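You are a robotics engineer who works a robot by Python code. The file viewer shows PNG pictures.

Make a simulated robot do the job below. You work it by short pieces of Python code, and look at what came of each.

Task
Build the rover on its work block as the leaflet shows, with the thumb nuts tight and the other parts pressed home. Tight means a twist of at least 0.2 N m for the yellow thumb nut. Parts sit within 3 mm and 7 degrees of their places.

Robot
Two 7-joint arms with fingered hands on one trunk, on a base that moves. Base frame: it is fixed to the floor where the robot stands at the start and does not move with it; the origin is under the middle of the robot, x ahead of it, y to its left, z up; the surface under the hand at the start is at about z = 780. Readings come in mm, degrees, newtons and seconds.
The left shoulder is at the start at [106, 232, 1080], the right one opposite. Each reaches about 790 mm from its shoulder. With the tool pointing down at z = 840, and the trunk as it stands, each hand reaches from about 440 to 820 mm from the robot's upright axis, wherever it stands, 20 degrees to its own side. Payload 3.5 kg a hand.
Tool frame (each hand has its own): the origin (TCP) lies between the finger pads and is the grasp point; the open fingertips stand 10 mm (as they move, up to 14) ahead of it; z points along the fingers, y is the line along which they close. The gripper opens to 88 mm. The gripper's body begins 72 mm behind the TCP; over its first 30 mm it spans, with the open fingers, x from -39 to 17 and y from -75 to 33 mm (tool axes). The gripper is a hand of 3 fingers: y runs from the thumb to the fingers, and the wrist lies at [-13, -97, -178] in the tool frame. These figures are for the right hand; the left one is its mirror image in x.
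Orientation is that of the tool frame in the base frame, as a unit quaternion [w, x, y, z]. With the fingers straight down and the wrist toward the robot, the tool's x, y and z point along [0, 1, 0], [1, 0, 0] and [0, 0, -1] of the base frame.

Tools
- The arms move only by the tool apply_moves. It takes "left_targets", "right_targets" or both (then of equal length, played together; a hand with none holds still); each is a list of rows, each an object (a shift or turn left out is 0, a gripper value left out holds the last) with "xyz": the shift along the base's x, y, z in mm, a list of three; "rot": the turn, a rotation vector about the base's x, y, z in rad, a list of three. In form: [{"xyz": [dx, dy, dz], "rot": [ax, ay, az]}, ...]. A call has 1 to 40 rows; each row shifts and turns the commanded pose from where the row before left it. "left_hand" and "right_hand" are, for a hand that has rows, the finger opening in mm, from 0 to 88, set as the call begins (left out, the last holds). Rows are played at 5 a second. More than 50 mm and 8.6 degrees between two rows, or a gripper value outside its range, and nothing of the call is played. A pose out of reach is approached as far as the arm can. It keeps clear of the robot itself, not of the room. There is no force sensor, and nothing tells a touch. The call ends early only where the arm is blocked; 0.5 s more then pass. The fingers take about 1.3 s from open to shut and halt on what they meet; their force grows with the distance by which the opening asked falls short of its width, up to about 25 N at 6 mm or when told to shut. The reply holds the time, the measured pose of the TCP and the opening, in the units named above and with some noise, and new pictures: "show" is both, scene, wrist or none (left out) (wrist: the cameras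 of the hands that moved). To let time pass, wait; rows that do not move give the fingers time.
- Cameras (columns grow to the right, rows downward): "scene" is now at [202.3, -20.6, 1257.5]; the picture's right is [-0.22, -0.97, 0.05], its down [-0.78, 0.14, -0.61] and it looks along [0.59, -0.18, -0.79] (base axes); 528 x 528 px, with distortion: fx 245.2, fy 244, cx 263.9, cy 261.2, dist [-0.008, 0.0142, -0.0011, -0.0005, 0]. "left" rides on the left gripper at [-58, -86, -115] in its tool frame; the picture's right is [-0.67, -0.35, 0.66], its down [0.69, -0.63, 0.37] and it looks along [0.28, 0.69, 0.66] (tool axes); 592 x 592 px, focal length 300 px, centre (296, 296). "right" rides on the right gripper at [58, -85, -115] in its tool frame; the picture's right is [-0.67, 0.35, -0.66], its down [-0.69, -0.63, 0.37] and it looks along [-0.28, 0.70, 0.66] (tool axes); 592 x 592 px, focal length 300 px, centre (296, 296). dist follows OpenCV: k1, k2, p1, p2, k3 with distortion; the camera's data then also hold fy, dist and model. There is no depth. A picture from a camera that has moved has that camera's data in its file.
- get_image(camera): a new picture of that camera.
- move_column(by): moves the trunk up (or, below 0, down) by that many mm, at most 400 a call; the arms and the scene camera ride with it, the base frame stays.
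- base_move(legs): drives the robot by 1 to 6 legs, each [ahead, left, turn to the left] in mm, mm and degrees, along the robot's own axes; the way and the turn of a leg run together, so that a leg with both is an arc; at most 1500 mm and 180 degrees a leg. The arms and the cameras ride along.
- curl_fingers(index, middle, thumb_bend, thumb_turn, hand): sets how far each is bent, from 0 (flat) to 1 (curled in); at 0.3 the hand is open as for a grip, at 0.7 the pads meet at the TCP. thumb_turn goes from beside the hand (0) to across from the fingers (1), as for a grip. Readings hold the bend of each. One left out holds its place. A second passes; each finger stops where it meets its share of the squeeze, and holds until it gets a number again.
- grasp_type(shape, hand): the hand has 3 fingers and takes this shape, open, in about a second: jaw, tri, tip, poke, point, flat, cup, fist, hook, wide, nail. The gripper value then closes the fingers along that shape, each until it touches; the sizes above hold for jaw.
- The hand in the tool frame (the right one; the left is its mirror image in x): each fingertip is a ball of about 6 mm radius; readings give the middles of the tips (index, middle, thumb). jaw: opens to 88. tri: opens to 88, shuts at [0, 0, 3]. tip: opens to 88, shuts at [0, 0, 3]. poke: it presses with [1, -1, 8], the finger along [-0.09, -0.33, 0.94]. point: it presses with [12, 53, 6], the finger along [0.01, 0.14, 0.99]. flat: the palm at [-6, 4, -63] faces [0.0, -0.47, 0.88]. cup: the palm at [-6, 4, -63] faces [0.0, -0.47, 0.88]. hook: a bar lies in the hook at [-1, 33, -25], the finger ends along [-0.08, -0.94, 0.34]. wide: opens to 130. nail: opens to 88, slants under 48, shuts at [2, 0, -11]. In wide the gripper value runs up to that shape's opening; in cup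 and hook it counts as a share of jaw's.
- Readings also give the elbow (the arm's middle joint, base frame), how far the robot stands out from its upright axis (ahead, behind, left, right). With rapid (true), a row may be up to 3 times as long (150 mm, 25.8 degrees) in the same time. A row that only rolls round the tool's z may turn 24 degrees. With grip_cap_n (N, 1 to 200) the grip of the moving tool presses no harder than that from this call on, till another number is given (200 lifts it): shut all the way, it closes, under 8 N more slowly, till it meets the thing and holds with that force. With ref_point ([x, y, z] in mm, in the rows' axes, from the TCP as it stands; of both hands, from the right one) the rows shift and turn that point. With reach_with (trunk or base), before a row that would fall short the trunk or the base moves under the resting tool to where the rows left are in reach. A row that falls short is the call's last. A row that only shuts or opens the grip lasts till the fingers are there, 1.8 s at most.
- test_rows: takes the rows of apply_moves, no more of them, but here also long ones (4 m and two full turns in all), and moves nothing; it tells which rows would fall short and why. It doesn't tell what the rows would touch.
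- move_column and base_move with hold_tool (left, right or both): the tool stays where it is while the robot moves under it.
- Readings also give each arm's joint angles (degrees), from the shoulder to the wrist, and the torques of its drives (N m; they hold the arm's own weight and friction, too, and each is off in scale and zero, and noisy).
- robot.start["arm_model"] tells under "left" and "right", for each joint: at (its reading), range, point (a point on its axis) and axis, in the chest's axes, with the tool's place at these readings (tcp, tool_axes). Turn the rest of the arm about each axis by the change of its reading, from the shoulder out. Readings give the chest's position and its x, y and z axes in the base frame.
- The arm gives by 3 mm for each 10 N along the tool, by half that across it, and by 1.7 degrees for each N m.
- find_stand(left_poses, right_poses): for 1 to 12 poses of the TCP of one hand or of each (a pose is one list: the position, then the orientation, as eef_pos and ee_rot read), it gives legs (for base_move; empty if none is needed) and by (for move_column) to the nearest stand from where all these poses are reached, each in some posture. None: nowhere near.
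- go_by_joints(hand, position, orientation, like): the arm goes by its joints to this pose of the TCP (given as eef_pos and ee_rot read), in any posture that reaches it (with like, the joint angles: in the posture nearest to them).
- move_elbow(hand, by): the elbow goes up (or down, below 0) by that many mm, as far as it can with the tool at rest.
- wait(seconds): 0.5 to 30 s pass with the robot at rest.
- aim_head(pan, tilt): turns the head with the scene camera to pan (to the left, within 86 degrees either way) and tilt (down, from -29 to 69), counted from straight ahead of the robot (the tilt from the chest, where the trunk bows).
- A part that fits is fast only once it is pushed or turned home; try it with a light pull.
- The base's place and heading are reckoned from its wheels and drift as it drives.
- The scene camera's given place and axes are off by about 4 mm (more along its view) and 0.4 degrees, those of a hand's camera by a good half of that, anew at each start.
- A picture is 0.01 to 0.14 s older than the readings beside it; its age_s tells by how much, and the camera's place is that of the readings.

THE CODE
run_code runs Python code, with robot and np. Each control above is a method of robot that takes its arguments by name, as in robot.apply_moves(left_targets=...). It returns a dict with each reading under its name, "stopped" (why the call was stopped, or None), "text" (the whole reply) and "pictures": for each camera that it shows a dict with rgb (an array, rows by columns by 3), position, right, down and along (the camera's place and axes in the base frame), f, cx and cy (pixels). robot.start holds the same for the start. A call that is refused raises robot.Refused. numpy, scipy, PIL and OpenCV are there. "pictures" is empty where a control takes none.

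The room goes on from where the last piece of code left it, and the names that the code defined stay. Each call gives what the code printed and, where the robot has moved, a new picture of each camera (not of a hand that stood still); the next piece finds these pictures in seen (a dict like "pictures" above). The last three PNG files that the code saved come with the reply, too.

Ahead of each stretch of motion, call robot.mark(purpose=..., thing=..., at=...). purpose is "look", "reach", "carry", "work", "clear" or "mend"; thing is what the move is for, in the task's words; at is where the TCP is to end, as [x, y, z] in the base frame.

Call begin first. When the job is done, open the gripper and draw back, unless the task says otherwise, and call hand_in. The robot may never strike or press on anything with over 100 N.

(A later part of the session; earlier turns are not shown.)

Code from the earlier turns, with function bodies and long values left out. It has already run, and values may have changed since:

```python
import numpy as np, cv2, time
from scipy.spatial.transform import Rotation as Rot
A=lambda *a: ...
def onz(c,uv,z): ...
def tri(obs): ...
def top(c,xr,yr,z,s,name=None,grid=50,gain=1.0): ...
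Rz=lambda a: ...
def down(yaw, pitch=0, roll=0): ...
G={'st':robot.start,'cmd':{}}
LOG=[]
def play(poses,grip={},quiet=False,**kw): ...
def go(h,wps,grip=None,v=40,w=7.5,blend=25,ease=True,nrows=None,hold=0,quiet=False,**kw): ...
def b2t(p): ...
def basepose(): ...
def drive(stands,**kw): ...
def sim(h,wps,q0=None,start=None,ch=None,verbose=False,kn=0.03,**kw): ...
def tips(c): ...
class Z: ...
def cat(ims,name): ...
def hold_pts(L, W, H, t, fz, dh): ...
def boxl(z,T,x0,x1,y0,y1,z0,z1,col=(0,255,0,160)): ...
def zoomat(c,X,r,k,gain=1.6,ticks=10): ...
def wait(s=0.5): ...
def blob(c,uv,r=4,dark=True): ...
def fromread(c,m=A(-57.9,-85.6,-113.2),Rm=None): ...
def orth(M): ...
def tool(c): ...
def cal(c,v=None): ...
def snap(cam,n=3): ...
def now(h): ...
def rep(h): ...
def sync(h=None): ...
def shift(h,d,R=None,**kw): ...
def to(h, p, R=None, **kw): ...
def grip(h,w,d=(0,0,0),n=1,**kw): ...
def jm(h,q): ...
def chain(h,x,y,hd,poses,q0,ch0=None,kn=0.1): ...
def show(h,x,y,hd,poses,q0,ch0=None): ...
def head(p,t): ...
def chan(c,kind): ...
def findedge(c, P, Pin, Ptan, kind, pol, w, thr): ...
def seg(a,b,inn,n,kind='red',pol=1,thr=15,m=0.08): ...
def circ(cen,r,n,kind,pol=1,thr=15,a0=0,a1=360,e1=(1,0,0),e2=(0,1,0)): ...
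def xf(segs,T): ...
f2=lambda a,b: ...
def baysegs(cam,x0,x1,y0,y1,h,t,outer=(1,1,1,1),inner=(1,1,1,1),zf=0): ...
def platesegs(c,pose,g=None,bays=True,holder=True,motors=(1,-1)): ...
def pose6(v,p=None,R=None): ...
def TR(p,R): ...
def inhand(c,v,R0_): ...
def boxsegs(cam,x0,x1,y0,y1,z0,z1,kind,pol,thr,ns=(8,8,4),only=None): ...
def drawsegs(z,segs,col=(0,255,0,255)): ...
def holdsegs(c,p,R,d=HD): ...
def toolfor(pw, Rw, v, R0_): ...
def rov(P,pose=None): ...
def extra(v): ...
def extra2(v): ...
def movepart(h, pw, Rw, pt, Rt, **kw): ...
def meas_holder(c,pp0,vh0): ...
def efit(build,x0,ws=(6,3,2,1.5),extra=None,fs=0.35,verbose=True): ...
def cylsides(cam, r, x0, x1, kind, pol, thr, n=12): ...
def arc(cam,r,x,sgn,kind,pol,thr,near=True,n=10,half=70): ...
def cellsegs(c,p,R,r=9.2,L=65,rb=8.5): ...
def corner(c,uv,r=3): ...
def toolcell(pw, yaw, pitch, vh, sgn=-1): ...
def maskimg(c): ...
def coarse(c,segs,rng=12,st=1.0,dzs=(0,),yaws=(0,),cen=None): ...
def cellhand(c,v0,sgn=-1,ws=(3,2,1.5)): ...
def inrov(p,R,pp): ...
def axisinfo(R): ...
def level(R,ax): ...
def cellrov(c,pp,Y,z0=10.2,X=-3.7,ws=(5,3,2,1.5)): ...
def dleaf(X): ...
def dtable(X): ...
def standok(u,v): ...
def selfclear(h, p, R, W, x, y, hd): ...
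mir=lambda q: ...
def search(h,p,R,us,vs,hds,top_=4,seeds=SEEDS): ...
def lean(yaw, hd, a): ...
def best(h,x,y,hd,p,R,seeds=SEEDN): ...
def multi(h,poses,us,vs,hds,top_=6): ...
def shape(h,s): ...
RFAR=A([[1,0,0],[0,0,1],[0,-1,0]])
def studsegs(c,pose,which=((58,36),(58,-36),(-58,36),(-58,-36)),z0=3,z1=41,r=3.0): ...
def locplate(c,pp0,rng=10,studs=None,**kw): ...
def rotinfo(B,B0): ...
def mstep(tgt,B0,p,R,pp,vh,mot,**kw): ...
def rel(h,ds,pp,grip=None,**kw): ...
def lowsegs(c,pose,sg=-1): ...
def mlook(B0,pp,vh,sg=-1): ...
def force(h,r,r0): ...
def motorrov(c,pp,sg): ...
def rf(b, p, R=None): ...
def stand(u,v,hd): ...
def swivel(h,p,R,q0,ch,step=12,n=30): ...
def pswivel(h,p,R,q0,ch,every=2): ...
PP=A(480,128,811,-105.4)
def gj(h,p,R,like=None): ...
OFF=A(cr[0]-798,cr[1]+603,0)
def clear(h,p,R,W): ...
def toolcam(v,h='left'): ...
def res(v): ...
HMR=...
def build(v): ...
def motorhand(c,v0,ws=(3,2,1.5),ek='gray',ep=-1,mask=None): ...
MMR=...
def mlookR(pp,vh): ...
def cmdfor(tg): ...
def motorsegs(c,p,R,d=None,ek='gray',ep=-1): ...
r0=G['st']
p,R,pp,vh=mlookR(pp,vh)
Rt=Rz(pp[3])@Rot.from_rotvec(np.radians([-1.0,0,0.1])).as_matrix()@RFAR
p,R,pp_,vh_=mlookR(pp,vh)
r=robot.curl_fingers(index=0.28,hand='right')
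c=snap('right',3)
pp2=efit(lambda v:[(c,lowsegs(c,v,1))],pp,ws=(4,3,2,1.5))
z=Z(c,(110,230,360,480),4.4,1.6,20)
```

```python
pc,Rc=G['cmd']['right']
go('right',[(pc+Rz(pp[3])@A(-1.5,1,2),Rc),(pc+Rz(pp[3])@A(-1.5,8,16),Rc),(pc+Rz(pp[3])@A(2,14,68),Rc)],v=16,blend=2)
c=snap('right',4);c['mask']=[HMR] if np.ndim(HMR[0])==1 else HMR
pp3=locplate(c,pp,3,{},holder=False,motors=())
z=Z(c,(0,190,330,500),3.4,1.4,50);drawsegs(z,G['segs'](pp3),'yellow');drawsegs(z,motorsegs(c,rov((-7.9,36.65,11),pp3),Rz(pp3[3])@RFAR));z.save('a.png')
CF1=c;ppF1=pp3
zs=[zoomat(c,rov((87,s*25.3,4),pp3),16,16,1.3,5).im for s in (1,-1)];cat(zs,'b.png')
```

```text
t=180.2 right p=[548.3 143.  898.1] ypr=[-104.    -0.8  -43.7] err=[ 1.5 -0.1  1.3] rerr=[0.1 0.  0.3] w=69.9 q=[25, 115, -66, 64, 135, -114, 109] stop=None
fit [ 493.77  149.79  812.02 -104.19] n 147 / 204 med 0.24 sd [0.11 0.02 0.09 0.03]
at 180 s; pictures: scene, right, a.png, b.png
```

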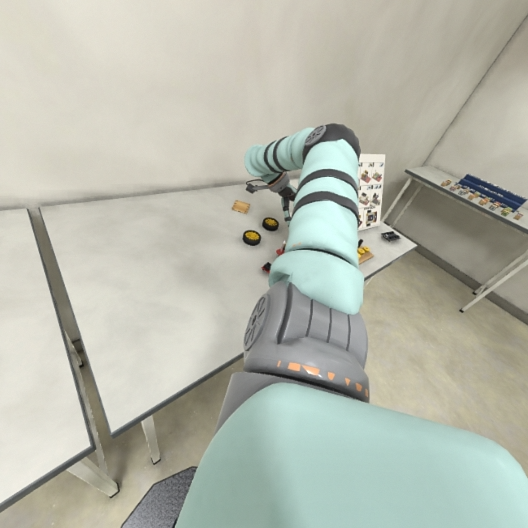

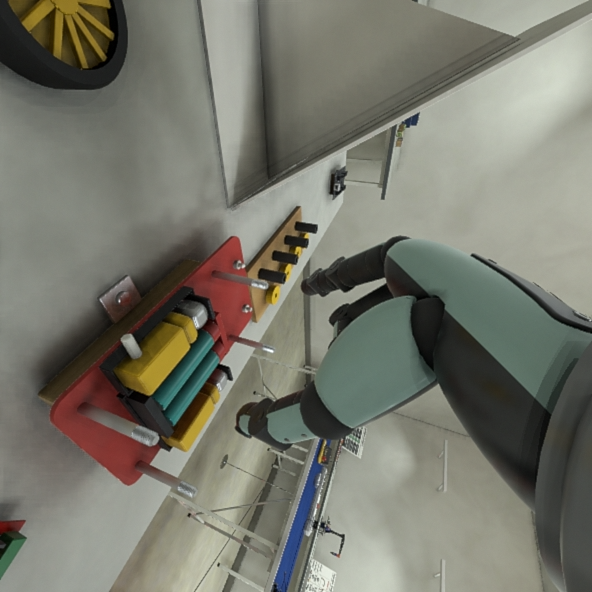

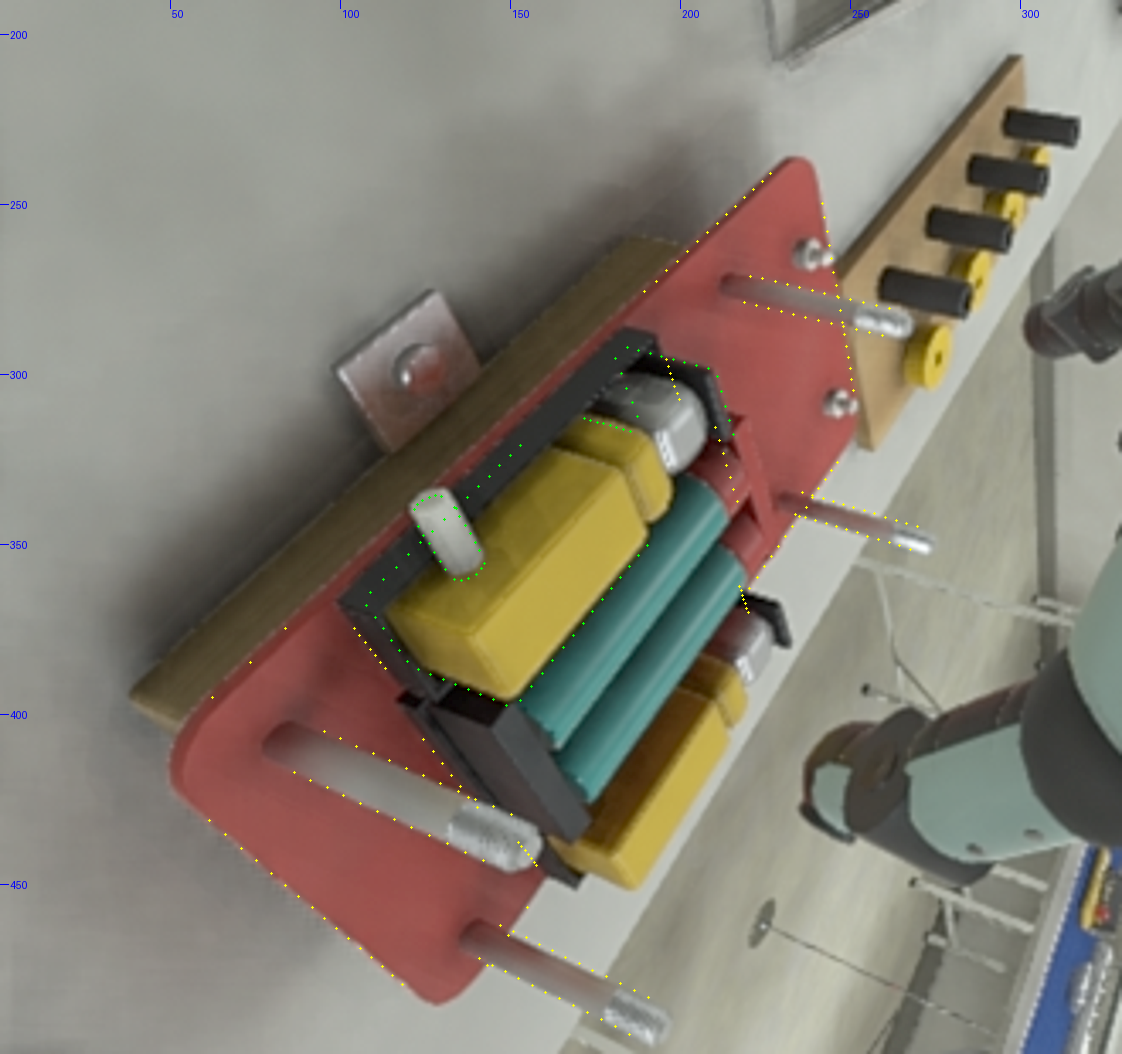

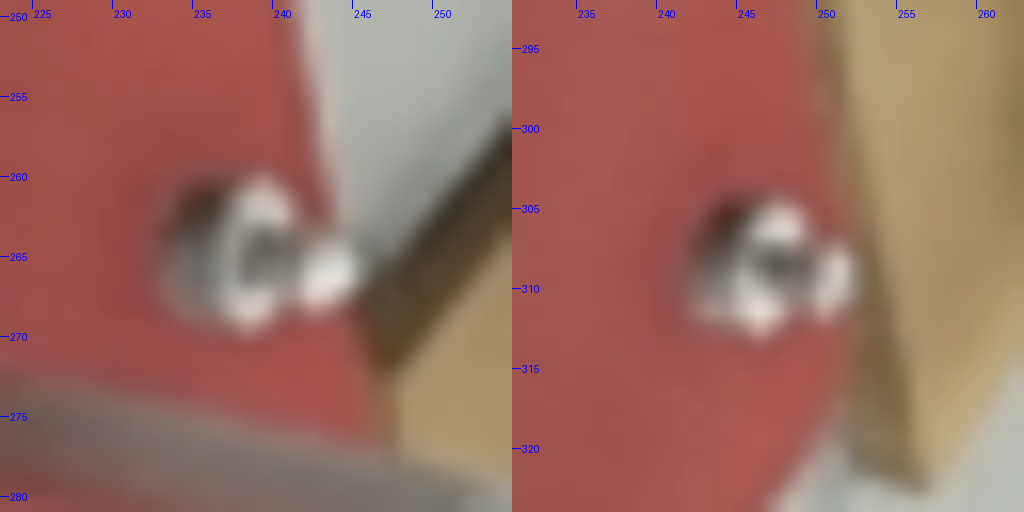

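```python
ppFar=pp3.copy()
OFF[:]=0
pk=[(A(647,-490,792),down(106)),(A(647,-490,900),down(106))]
_=multi('right',pk,range(-720,-560,30),range(-420,-280,30),(35,45,55,65))
pl=[(rov((87,0,12),PP),down(74.6)),(rov((87,0,90),PP),down(74.6))]
_=multi('right',pl,(-930,-980,-1030),range(300,760,75),(-30,-15,0,15,30))
print(b2t(A(480,128,0)),b2t(A(647,-490,0)),b2t(A(780,-358,0)),b2t(A(762,-535,0)))
```

```text
(40, (-720, -420, 45), [(40, 57, 283, [73, 38, -30, 42, 108, -84, -32]), (47, 73, 300, [81, 44, -31, 49, 114, -96, -19])])
(40, (-720, -420, 55), [(52, 57, 320, [58, 55, -26, 61, 112, -82, -26]), (44, 73, 336, [67, 62, -27, 65, 120, -92, -14])])
(40, (-720, -390, 45), [(54, 57, 297, [67, 44, -31, 56, 110, -84, -27]), (47, 73, 314, [76, 50, -32, 60, 117, -94, -15])])
(40, (-720, -390, 55), [(50, 57, 330, [52, 60, -26, 70, 114, -79, -24]), (41, 73, 345, [61, 67, -26, 73, 123, -90, -12])])
(40, (-720, -360, 35), [(45, 57, 268, [75, 33, -35, 47, 109, -85, -31]), (48, 73, 285, [83, 38, -35, 53, 116, -96, -18])])
(40, (-720, -360, 45), [(52, 57, 309, [62, 50, -32, 66, 112, -82, -24]), (44, 73, 326, [71, 56, -32, 70, 120, -93, -12])])
(40, (-930, 300, 0), [(48, 56, 181, [81, 25, -62, 94, 86, -72, 27]), (48, 74, 185, [90, 28, -59, 96, 96, -78, 32])])
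(40, (-930, 375, -15), [(41, 73, 162, [83, 18, -64, 91, 93, -72, 15]), (43, 116, 165, [92, 20, -60, 93, 102, -78, 20])])
(40, (-930, 525, -30), [(46, 73, 165, [80, 23, -61, 95, 105, -77, -2]), (47, 116, 169, [88, 25, -57, 97, 114, -83, 5])])
(40, (-930, 600, -30), [(42, 73, 190, [74, 33, -56, 102, 110, -81, -7]), (41, 116, 193, [83, 36, -53, 103, 119, -86, 0])])
(40, (-980, 300, 0), [(48, 73, 228, [81, 25, -59, 84, 92, -71, 15]), (50, 115, 231, [89, 27, -56, 86, 100, -78, 21])])
(40, (-980, 375, 0), [(45, 73, 211, [75, 37, -56, 99, 93, -73, 16]), (43, 109, 214, [83, 40, -54, 101, 103, -79, 22])])
[-498.54  622.05    0.  ] [-175.34   69.46    0.  ] [-81.61 231.71   0.  ] [-52.57  56.18   0.  ]
at 180 s; pictures: none, as the robot has not moved
```

```python
OFF[:]=(14,21,0)
b=basepose()
pk,Rk=rf(b,(470,-290,1085),down(45))
wps=[((615,225,940),lean(-86,4,40)),((700,420,995),lean(-36,54,20)),((700,580,1055),down(15)),(pk,Rk)]
q=sim('right',wps,verbose=True)
```

```text
[557. 156. 904.] [-101.   -1.  -43.] True [  26.  116.  -63.   68.  133. -114.  112.] [134. 292. 150.] [ 457.  347. 1167.]
[576. 178. 915.] [-96.  -1. -42.] True [  27.  119.  -60.   75.  131. -116.  115.] [161. 292. 164.] [ 453.  351. 1181.]
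[600. 207. 930.] [-90.  -0. -41.] True [  28.  121.  -54.   81.  129. -119.  118.] [196. 293. 180.] [ 450.  355. 1192.]
[619. 234. 942.] [-84.  -0. -39.] True [  28.  123.  -49.   88.  128. -119.  119.] [230. 300. 194.] [ 446.  360. 1203.]
[631. 262. 950.] [-77.  -1. -36.] True [  30.  126.  -47.   94.  125. -115.  117.] [262. 316. 203.] [ 439.  365. 1217.]
[643. 289. 958.] [-70.  -2. -34.] True [  31.  128.  -45.  100.  123. -111.  116.] [294. 332. 213.] [ 431.  369. 1228.]
[655. 316. 966.] [-63.  -2. -31.] True [  33.  130.  -43.  106.  120. -108.  114.] [327. 340. 222.] [ 425.  372. 1235.]
[666. 343. 973.] [-56.  -2. -28.] True [  36.  131.  -41.  110.  118. -105.  112.] [359. 340. 231.] [ 419.  372. 1239.]
[678. 370. 981.] [-49.  -2. -25.] True [  38.  131.  -39.  113.  115. -103.  110.] [391. 340. 241.] [ 416.  371. 1240.]
[690. 397. 988.] [-42.  -1. -22.] True [  41.  130.  -37.  116.  113. -101.  108.] [423. 340. 250.] [ 414.  369. 1238.]
[699. 423. 996.] [-35.  -0. -20.] True [ 44. 130. -36. 119. 111. -98. 105.] [453. 339. 258.] [ 412.  367. 1236.]
[ 700.  445. 1004.] [-28.  -1. -17.] True [ 48. 130. -37. 121. 111. -94.  99.] [478. 344. 267.] [ 405.  364. 1236.]
[ 700.  467. 1013.] [-21.  -2. -14.] True [ 53. 131. -38. 123. 111. -90.  93.] [484. 350. 276.] [ 398.  360. 1234.]
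[ 700.  489. 1021.] [-14.  -2. -11.] True [ 58. 130. -39. 124. 112. -86.  87.] [481. 357. 285.] [ 393.  357. 1231.]
[ 700.  510. 1029.] [-7. -2. -9.] True [ 62. 130. -40. 125. 113. -83.  80.] [477. 363. 293.] [ 392.  353. 1226.]
[ 700.  532. 1037.] [-0. -2. -6.] True [ 66. 129. -41. 125. 115. -79.  74.] [471. 370. 294.] [ 393.  349. 1220.]
[ 700.  554. 1045.] [ 7. -1. -3.] True [ 69. 127. -42. 124. 118. -76.  67.] [464. 377. 292.] [ 396.  346. 1213.]
[ 700.  575. 1053.] [14. -0. -1.] True [ 73. 126. -43. 124. 120. -74.  61.] [456. 384. 291.] [ 403.  344. 1207.]
[ 699.  593. 1058.] [21. -0.  0.] True [ 75. 123. -43. 123. 123. -73.  54.] [448. 391. 288.] [ 413.  343. 1200.]
[ 698.  609. 1063.] [28. -0.  0.] True [ 76. 120. -43. 121. 126. -74.  47.] [441. 397. 286.] [ 426.  344. 1194.]
[ 697.  625. 1067.] [36. -0.  0.] True [ 78. 117. -42. 120. 129. -75.  41.] [434. 403. 284.] [ 440.  347. 1187.]
[ 697.  641. 1071.] [43. -0.  0.] True [ 79. 114. -42. 118. 132. -77.  35.] [428. 409. 281.] [ 457.  351. 1180.]
[ 696.  657. 1075.] [51. -0.  0.] True [ 80. 110. -41. 115. 136. -79.  30.] [424. 415. 278.] [ 474.  357. 1172.]
[ 695.  674. 1080.] [58. -0.  0.] True [ 81. 105. -40. 113. 139. -82.  25.] [422. 417. 275.] [ 494.  366. 1164.]
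[ 694.  686. 1083.] [64. -0.  0.] True [ 82. 101. -39. 111. 141. -85.  21.] [422. 411. 272.] [ 509.  374. 1157.]
[ 694.  694. 1085.] [67. -0.  0.] True [ 82.  99. -38. 109. 142. -87.  20.] [423. 408. 271.] [ 519.  380. 1153.]
sim right rows 26 ok True clear leaf/wall/table [134. 292. 150.] jointmargin 16 q [ 82.  99. -38. 109. 142. -87.  20.] elbow [ 519.  380. 1153.]
at 180 s; pictures: none, as the robot has not moved
```

```python
robot.mark(purpose='reach',thing='line sensor',at=[660,-490,795])
go('right',wps,grip=40,v=45,w=8)
head(0,40)
s1=stand(-1000,600,20);OFF[:]=(15,8,0);s2=stand(-985,-260,25);OFF[:]=(18,0,0);s3=stand(-730,-390,45)
r=drive([s1,s2,s3])
```

```text
t=186.3 right p=[ 694.3  694.4 1086.7] ypr=[67.5  0.1  0.1] err=[0.7 0.7 1.7] rerr=[0.1 0.1 0.1] w=38.0 q=[84, 100, -40, 110, 144, -87, 19] stop=None
base [  23.2 -785.4   45.9] t 197.2 stop None out [514.0, 264.0, 568.0, 581.0]
at 197 s; pictures: scene, right, left
```

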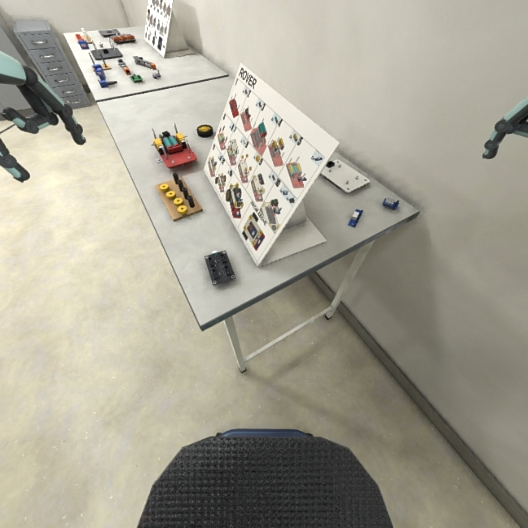

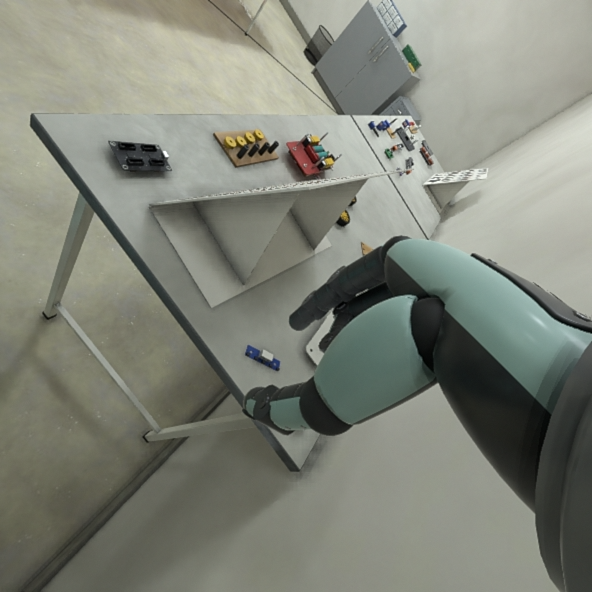

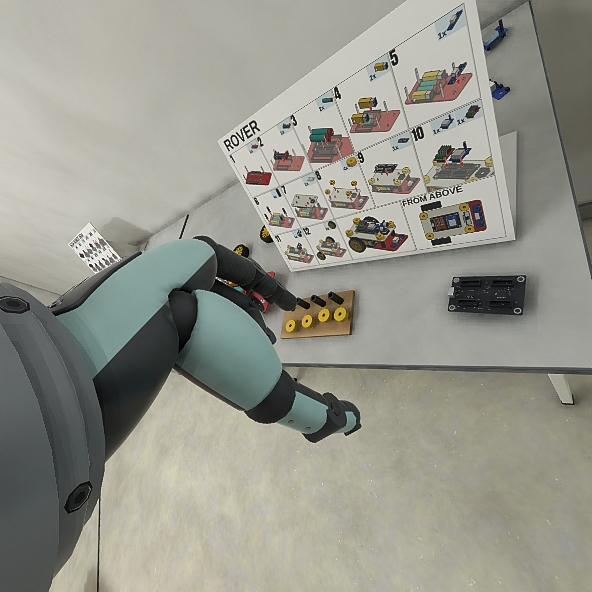

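```python
cl=snap('left',8);cr=snap('right',4);cs=snap('scene',4)
Z(cl,(380,0,520,255),5,1.0,50).save('a.png')
cat([top(k,(600,860),(-600,-280),783,2.4) for k in (cr,cs)],'b.png')
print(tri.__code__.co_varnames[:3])
print(onz(cr,A(297,472),780),onz(cs,A(420,211),780))
CL_leaf=cl
```

```text
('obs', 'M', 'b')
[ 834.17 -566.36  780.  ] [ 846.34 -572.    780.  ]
at 197 s; pictures: a.png, b.png
```

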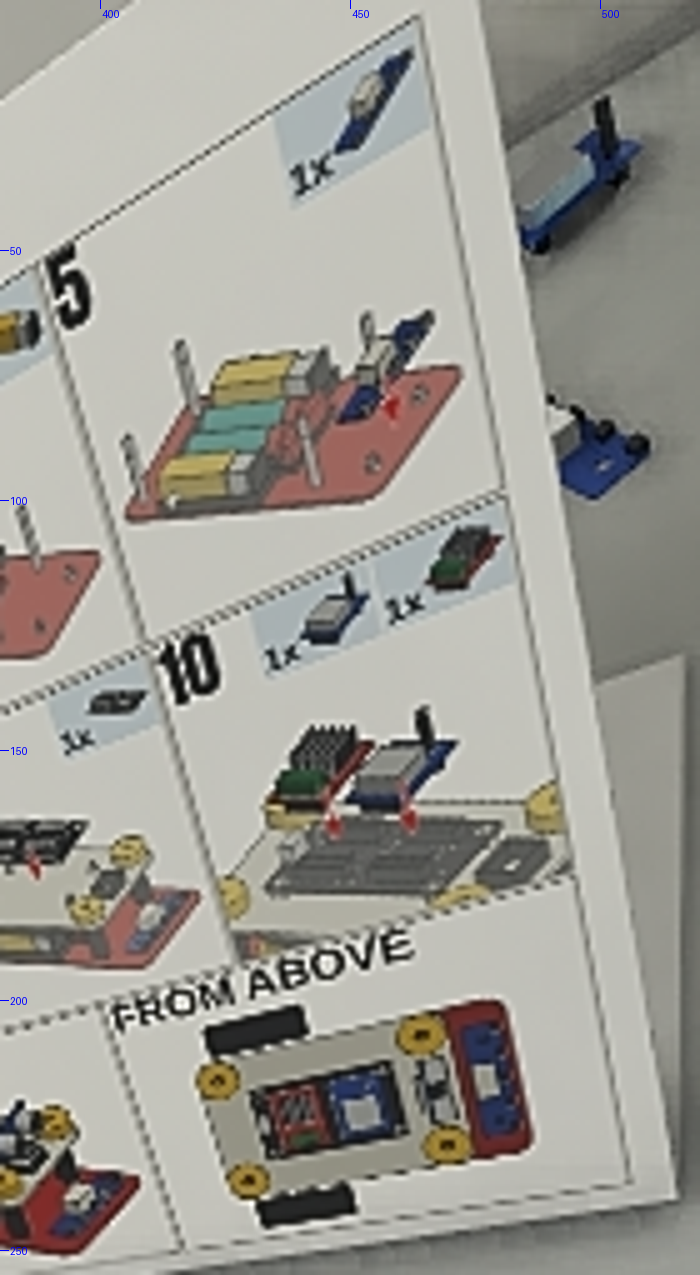

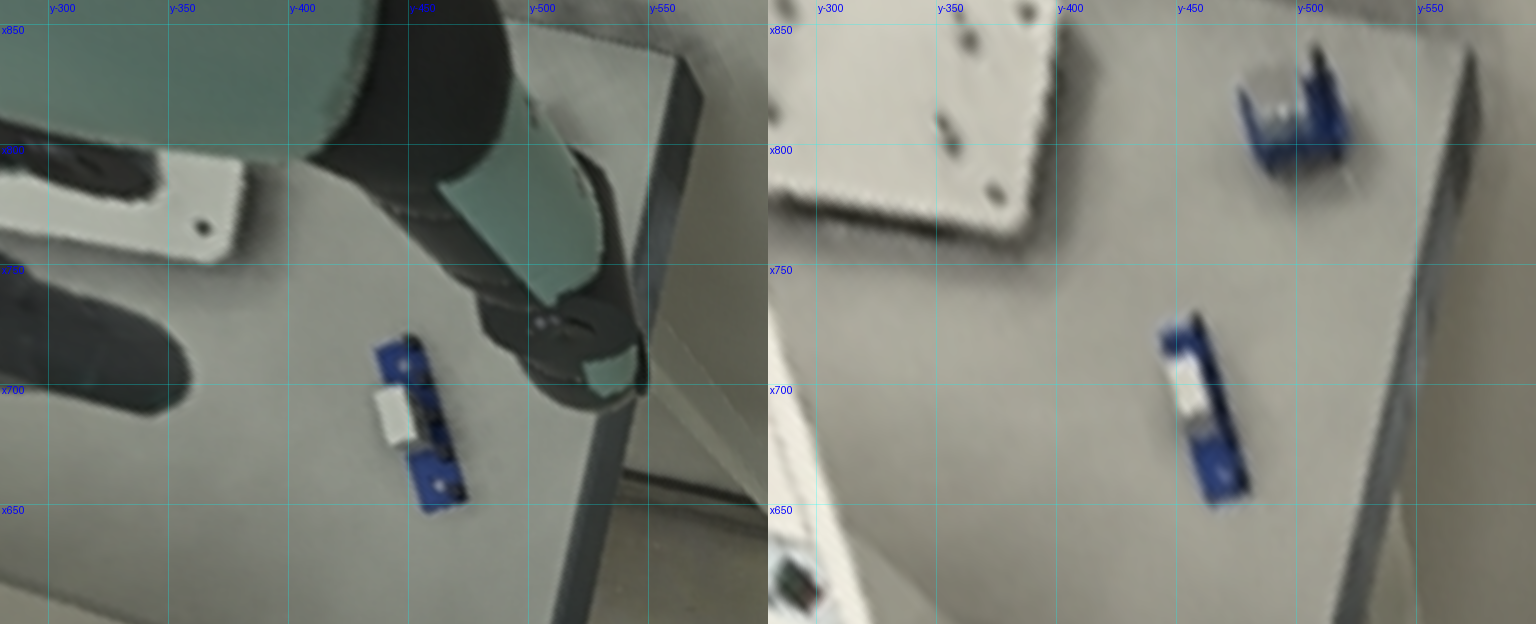

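```python
OFF[:]=(37,35,0)
wps=[((660,-500,930),down(104)),((684,-457,842),down(107))]
q=sim('right',wps);sim('right',[((684,-457,790),down(107))],q0=q,start=wps[-1])
```

```text
sim right rows 10 ok True clear leaf/wall/table [ 88.  72. 107.] jointmargin 24 q [ 79.  43. -38.  43. 117. -86. -30.] elbow [ 541. -767. 1007.]
sim right rows 3 ok True clear leaf/wall/table [88. 72. 55.] jointmargin 36 q [ 75.  39. -33.  38. 111. -83. -37.] elbow [ 529. -756.  981.]
at 197 s; pictures: none, as the robot has not moved
```

```python
robot.mark(purpose='reach',thing='line sensor',at=[684,-457,792])
go('right',wps,grip=30)
c=snap('right',6)
zoomat(c,(684,-457,783),75,7.5,1.4,10).save('a.png')
top(c,(635,735),(-495,-420),782,10,'b.png',grid=10)
LS1=c
```

```text
t=199.8 right p=[ 686.7 -457.5  842.4] ypr=[106.8  -0.2   0.5] err=[ 2.7 -0.5  0.4] rerr=[-0.3  0.4 -0.2] w=30.4 q=[80, 46, -45, 45, 122, -84, -30] stop=None
at 200 s; pictures: scene, right, a.png, b.png
```

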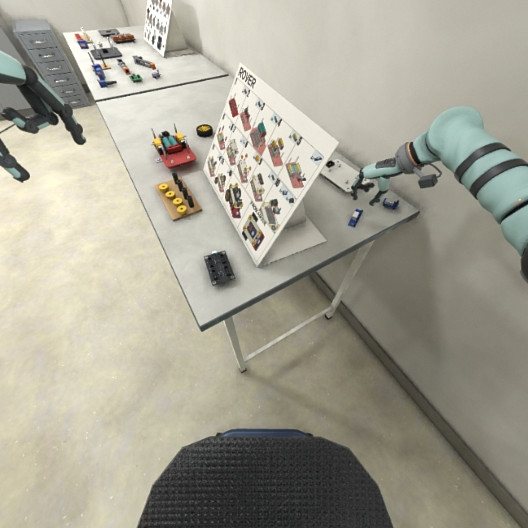

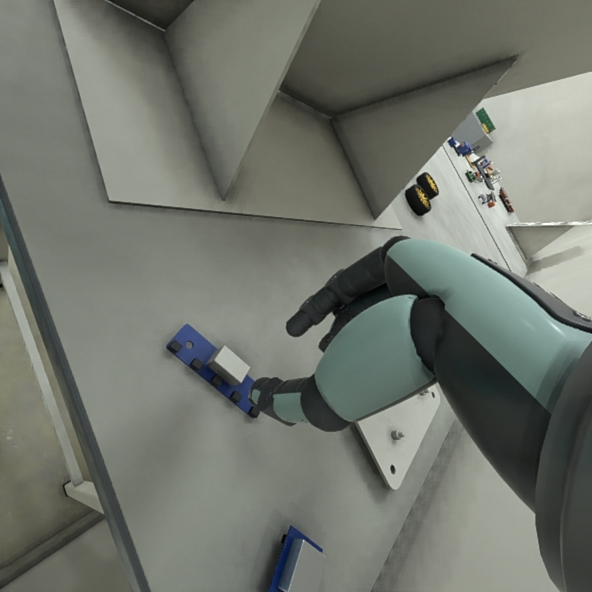

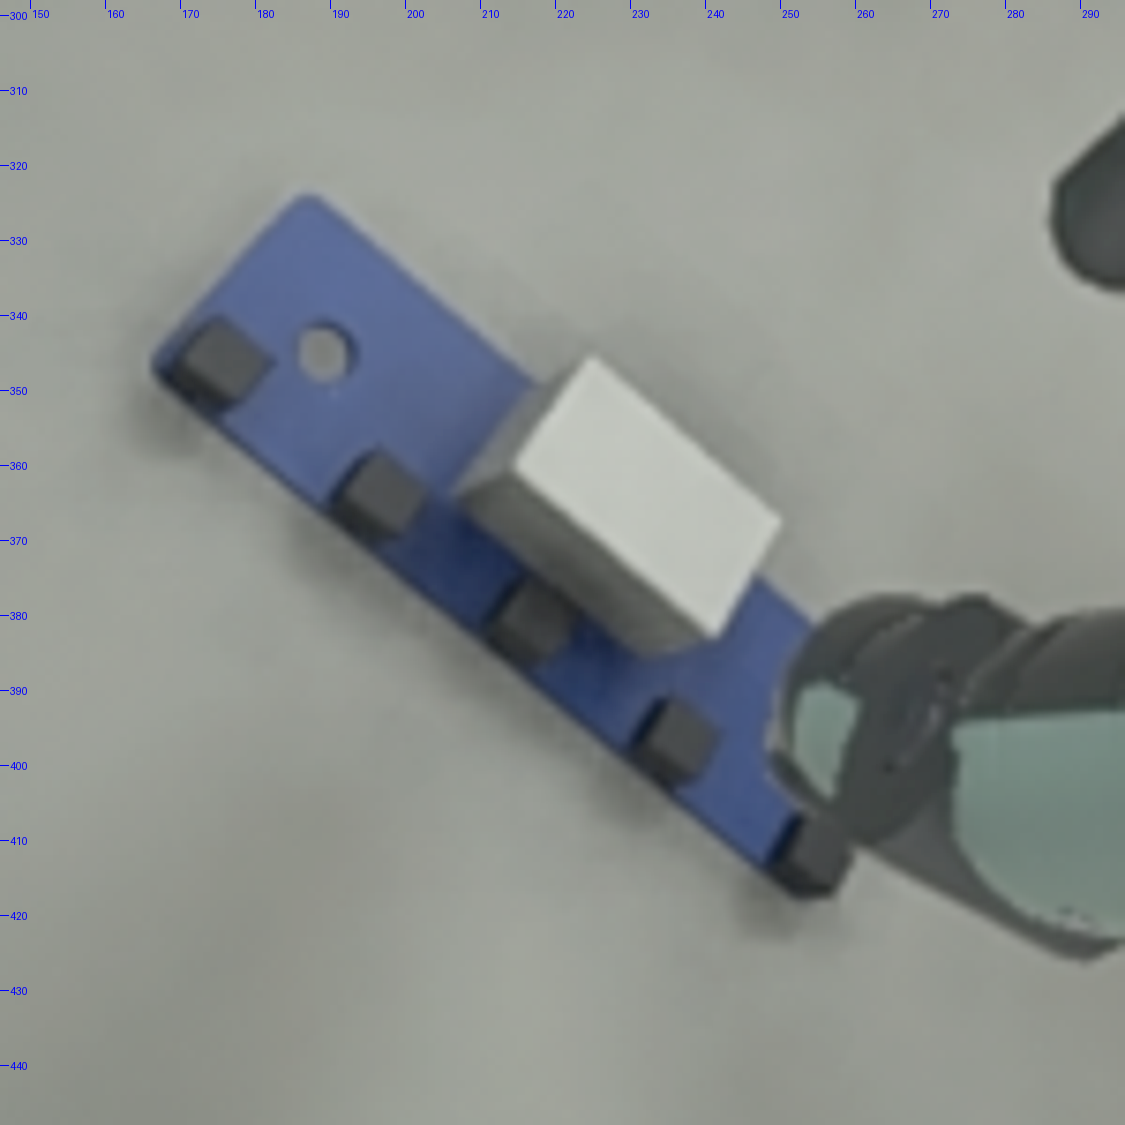

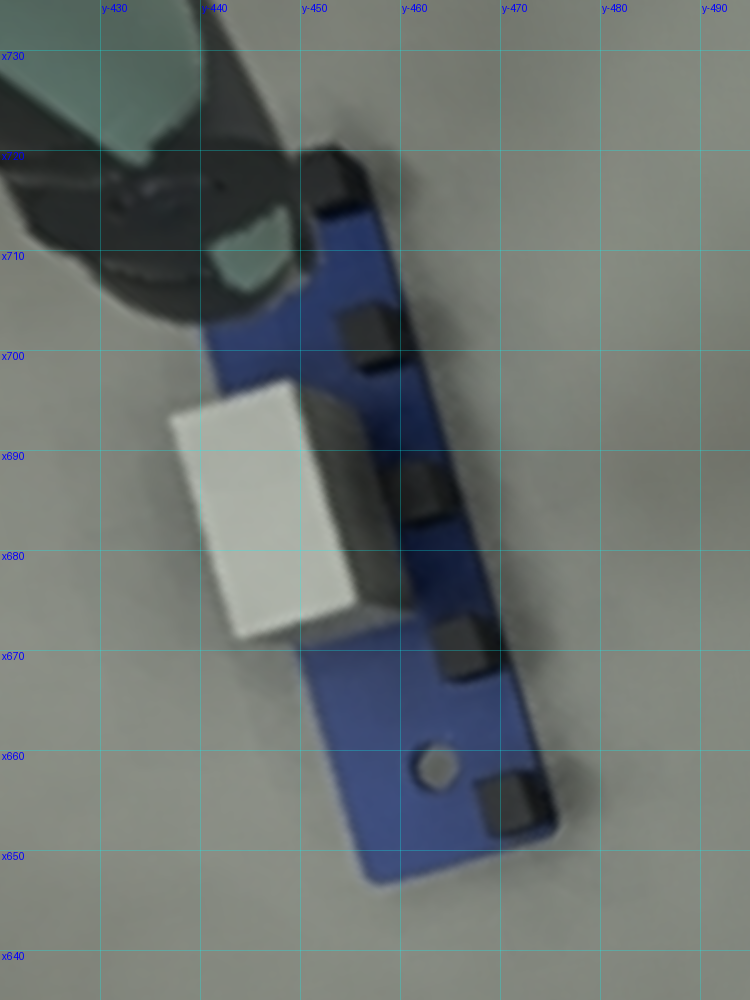

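```python
LD=dict(x0=-10,x1=10,L=36,t=1.6,cx0=-10,cx1=1.5,cy=11,ch=9,hr=2.3,hy=25.3,hx=0)
def linesegs(c,p,R,d=None,holes=True,conn=True,ckind='gray',far=True):
    d=d or LD;cam=R.T@(c['position']-p);t=d['t'];S=[]
    zz=lambda vis:-t if vis else 0
    for sg in (1,-1):
        S.append(seg((d['x0']+2,sg*d['L'],zz(cam[1]*sg>d['L'])),(d['x1']-(2 if cam[1]*sg>d['L'] else 9),sg*d['L'],zz(cam[1]*sg>d['L'])),(0,-sg,0),8,'blue',1,8))
        S.append(seg((d['x0'],sg*(d['cy']+7),zz(cam[0]<d['x0'])),(d['x0'],sg*(d['L']-2),zz(cam[0]<d['x0'])),(1,0,0),8,'blue',1,8))
    S.append(seg((d['x1'],-d['L']+2,zz(cam[0]>d['x1'])),(d['x1'],d['L']-2,zz(cam[0]>d['x1'])),(-1,0,0),24,'gray',-1,10))
    if holes:
        for sg in (1,-1):
            a=np.degrees(np.arctan2(cam[1]-sg*d['hy'],cam[0]-d['hx']))
            S.append(circ((d['hx'],sg*d['hy'],0),d['hr'],7,'blue',-1,6,a-60,a+75))
            S.append(circ((d['hx'],sg*d['hy'],-t),d['hr'],5,'gray',1,8,a+180-40,a+180+55))
    if conn:
        x0,x1,y,h=d['cx0'],d['cx1'],d['cy'],d['ch']
        S+=[seg((x0,-y,h),(x0,y,h),(1,0,0),10,'gray',1,10),seg((x1,-y,h),(x1,y,h),(-1,0,0),10,'gray',1,10),seg((x0,y,h),(x1,y,h),(0,-1,0),6,'gray',1,10),seg((x0,-y,h),(x1,-y,h),(0,1,0),6,'gray',1,10)]
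        sg=1 if cam[1]>0 else -1
        S+=[seg((x0,sg*y,0),(x1,sg*y,0),(0,0,1),6,'blue',-1,8),seg((x1,sg*y,0),(x1,sg*y,h),(0,-sg,0),0+4,'gray',0,1e9),seg((x1,-y,0),(x1,y,0),(0,0,1),8,'blue',-1,6),seg((x1,-sg*y,0),(x1,-sg*y,h),(0,sg,0),5,'blue',-1,6)]
    return xf(S,TR(p,R))
c=LS1;c['mask']=[[(592,270),(400,232),(325,270),(280,310),(282,342),(312,345),(312,372),(262,372),(246,385),(245,405),(262,416),(330,440),(592,592)]]
keys=['x0','x1','L','cx0','cx1','cy','ch','hr']
def b(v):
    d=dict(LD);d.update(zip(keys,v[4:]));return [(c,linesegs(c,A(v[:3]),Rz(v[3]),d))]
v0=np.r_[683,-457,782,-73.5,[LD[k] for k in keys]]
v=efit(b,v0,ws=(5,3,2,1.5),extra=lambda v:A((v[2]-782)*2))
print(dict(zip(keys,v[4:].round(2))))
z=zoomat(c,(684,-457,783),62,9,1.4,10);drawsegs(z,b(v)[0][1]);z.save('a.png')
```

```text
Traceback (most recent call last):
  File "code145", line 26, in <module>
    v=efit(b,v0,ws=(5,3,2,1.5),extra=lambda v:A((v[2]-782)*2))
  File "code38", line 13, in efit
    s=least_squares(f,np.zeros(len(x)),method='lm' ,diff_step=None,max_nfev=60*len(x));x=xs+s.x
  File "code38", line 12, in f
    return np.concatenate([r,extra(v) if extra else [],dv*0.02])
           ~~~~~~~~~~~~~~^^^^^^^^^^^^^^^^^^^^^^^^^^^^^^^^^^^^^^^
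ValueError: all the input arrays must have same number of dimensions, but the array at index 0 has 1 dimension(s) and the array at index 1 has 0 dimension(s)
at 200 s; pictures: none, as the robot has not moved
```

```python
v=efit(b,v0,ws=(5,3,2,1.5),extra=lambda v:np.r_[(v[2]-782)*2])
print(dict(zip(keys,v[4:].round(2))))
z=zoomat(c,(684,-457,783),62,9,1.4,10);drawsegs(z,b(v)[0][1]);z.save('a.png')
```

```text
fit [ 683.01 -456.23  782.05  -73.43   -9.93    9.77   35.63   -8.99    2.85   10.89   11.21    2.2 ] n 102 / 135 med 0.05 sd [0.07 0.12 0.15 0.11 0.11 0.11 0.1  0.17 0.13 0.05 0.19 0.08]
{'x0': np.float64(-9.93), 'x1': np.float64(9.77), 'L': np.float64(35.63), 'cx0': np.float64(-8.99), 'cx1': np.float64(2.85), 'cy': np.float64(10.89), 'ch': np.float64(11.21), 'hr': np.float64(2.2)}
at 200 s; pictures: a.png
```

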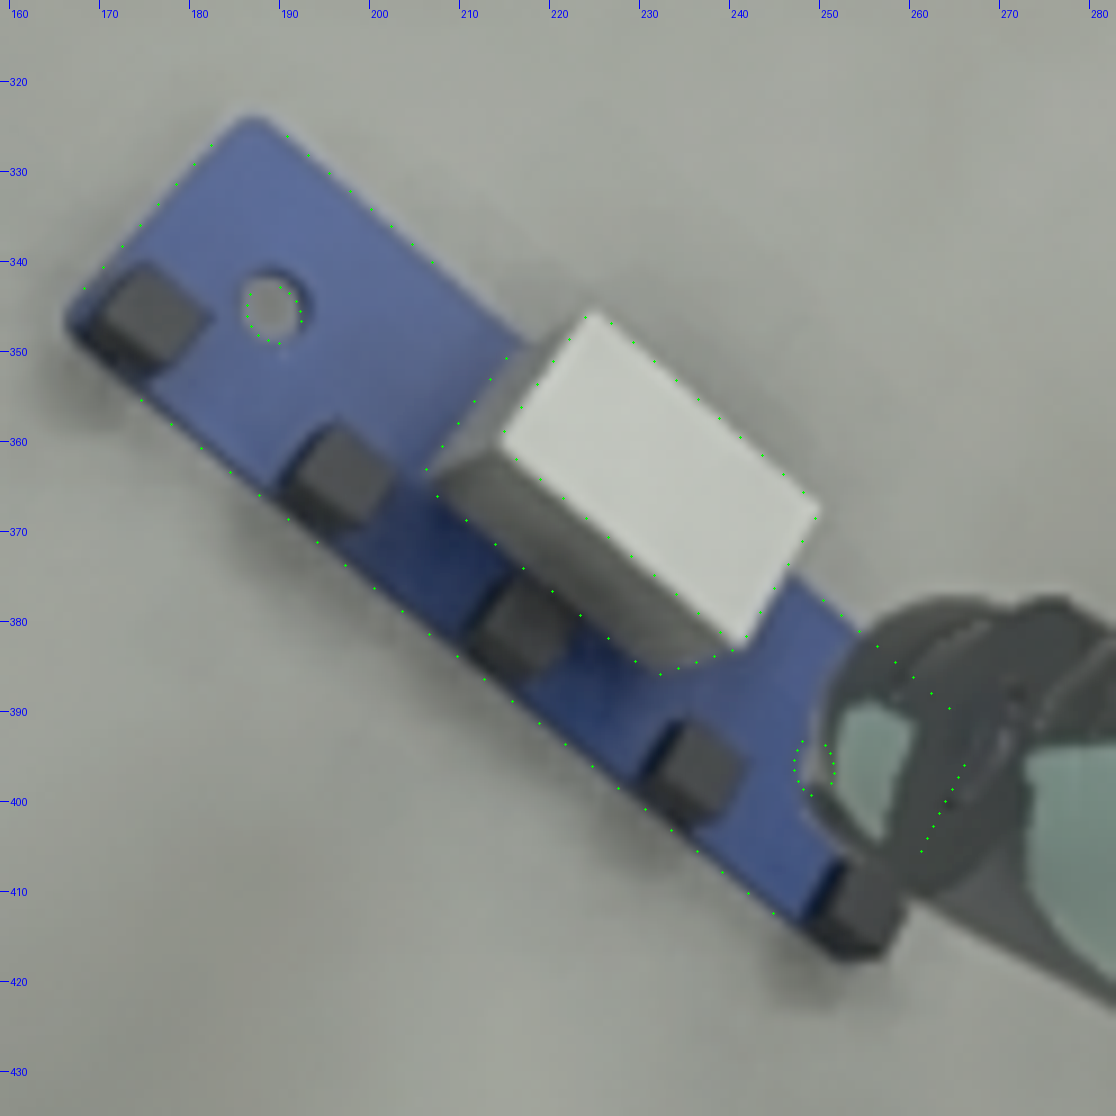

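```python
LD.update(dict(zip(keys,v[4:])));LP=v[:4].copy()
shape('right','jaw')
pg=A(LP[:3])+Rz(LP[3])@A(-2.6,-1.5,0);Rg=down(LP[3]+180)
to('right',pg+A(0,0,27),Rg,grip=20,nrows=6)
c=snap('right',4);c['mask']=LS1['mask'];print(G['st']['right_fingertips'],G['st']['right_gripper_width'])
v=efit(lambda v:[(c,linesegs(c,A(v[:3]),Rz(v[3])))],LP,ws=(4,2,1.5),extra=lambda v:np.r_[(v[2]-782)*0.3])
z=zoomat(c,(684,-457,790),70,8,1.4,10);drawsegs(z,linesegs(c,A(v[:3]),Rz(v[3])));z.save('a.png')
print([ (Rz(-v[3])@(t-v[:3])).round(1) for t in tips(c)])
```

```text
jaw [[3.5, 46.6, 3.3], [-8.8, 42.1, 3.9], [0.3, -49.1, 1.5]] 83.1 [0.32, 0.37, 0.33, 0.97]
t=202.4 right p=[ 679.5 -454.7  808.3] ypr=[106.8   0.1   0. ] err=[ 1.3 -1.1 -0.2] rerr=[-0.2  0.4  0.1] w=19.6 q=[77, 44, -45, 45, 120, -80, -33] stop=None
[[5.4, 13.2, 3.8], [-9.1, 13.7, 2.4], [-0.2, -13.9, 2.1]] 19.6
fit [ 681.12 -456.82  780.74  -73.37] n 68 / 135 med 0.11 sd [0.05 0.19 0.29 0.14]
[array([-15.6,  -6.4,  23.8]), array([-16.2,   8.1,  25.2]), array([11.4, -0.7, 25.4])]
at 202 s; pictures: scene, right, a.png
```

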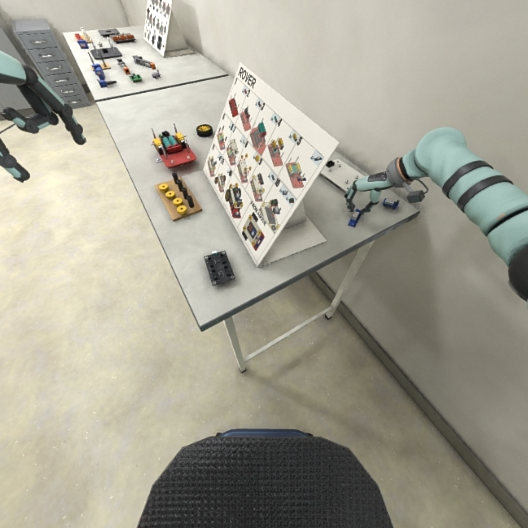

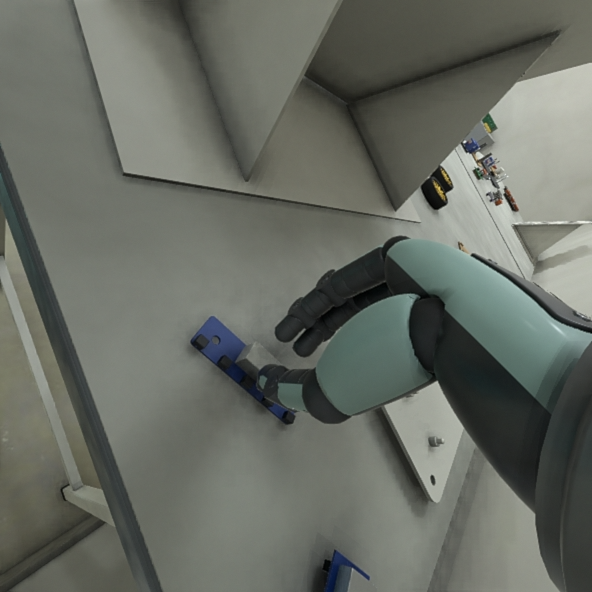

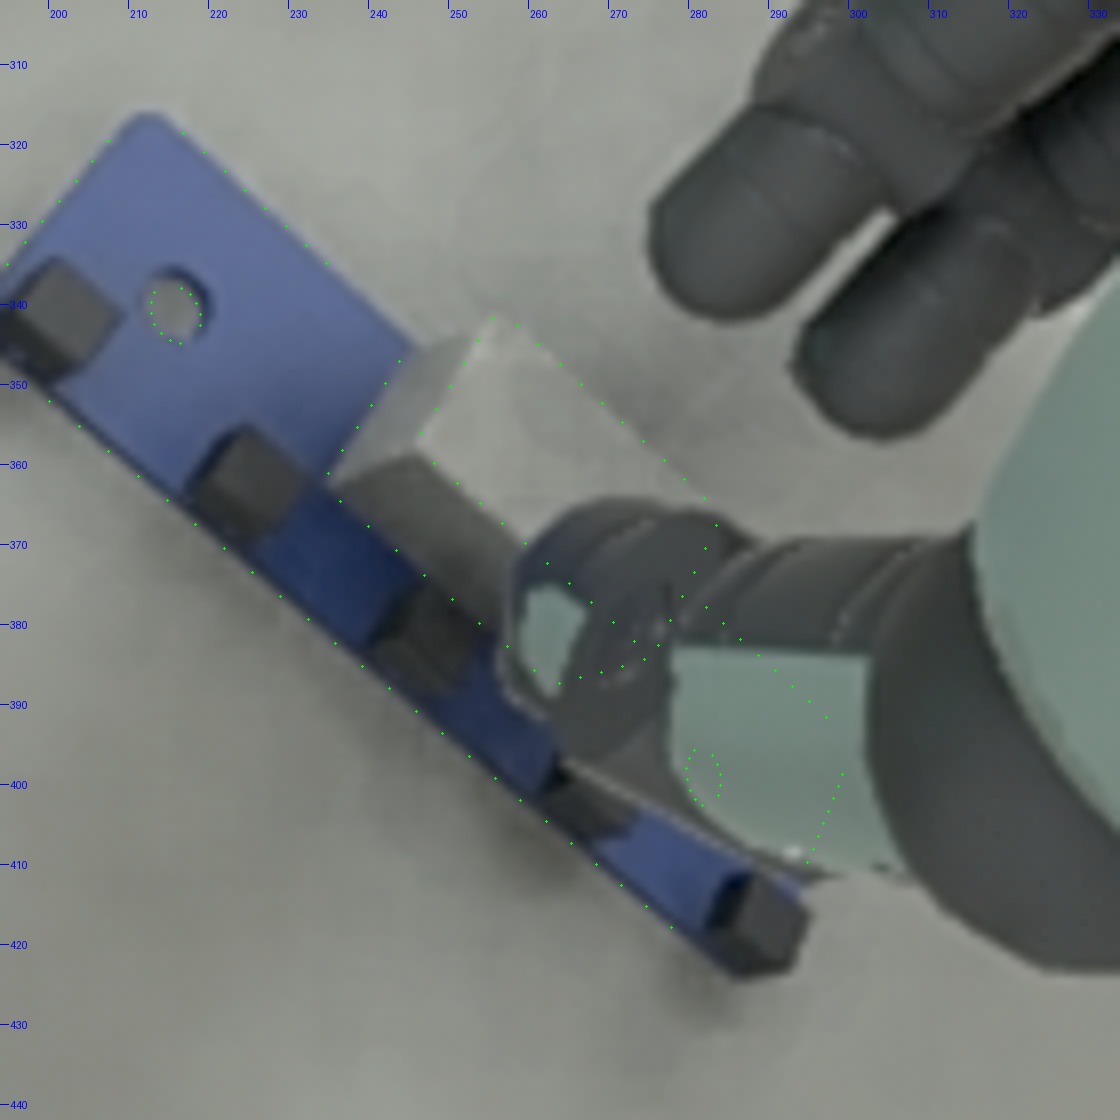

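```python
LP2=v.copy();r0=G['st']
pc,Rc=G['cmd']['right'];d=Rz(v[3])@A(-1.1,0,0)
play({'right':[(pc+d+A(0,0,-k),Rc) for k in (5,11,15,16.3)]})
print(force('right',G['st'],r0),G['st']['right_fingertips'])
c=snap('right',3);c['mask']=LS1['mask']
v=efit(lambda v:[(c,linesegs(c,A(v[:3]),Rz(v[3])))],LP2,ws=(4,2,1.5),extra=lambda v:np.r_[(v[2]-781.5)*0.3])
print([ (Rz(-v[3])@(t-v[:3])).round(1) for t in tips(c)])
z=zoomat(c,(684,-457,790),70,8,1.4,10);drawsegs(z,linesegs(c,A(v[:3]),Rz(v[3])));z.save('a.png')
```

```text
t=203.5 right p=[ 679.8 -453.4  793.2] ypr=[106.8   0.1  -0. ] err=[ 1.9 -0.8  1.1] rerr=[-0.2  0.3  0. ] w=19.2 q=[76, 43, -44, 43, 119, -78, -35] stop=None
[-0.2  1.1 -3.7] [[4.2, 15.8, 3.0], [-9.3, 16.1, 2.6], [-0.4, -17.0, 3.4]]
fit [ 681.64 -456.15  781.61  -73.4 ] n 75 / 135 med 0.15 sd [0.05 0.14 0.19 0.14]
[array([-19. ,  -5.2,   8.6]), array([-19.3,   8.3,   9. ]), array([13.8, -0.5,  8.2])]
at 203 s; pictures: scene, right, a.png
```

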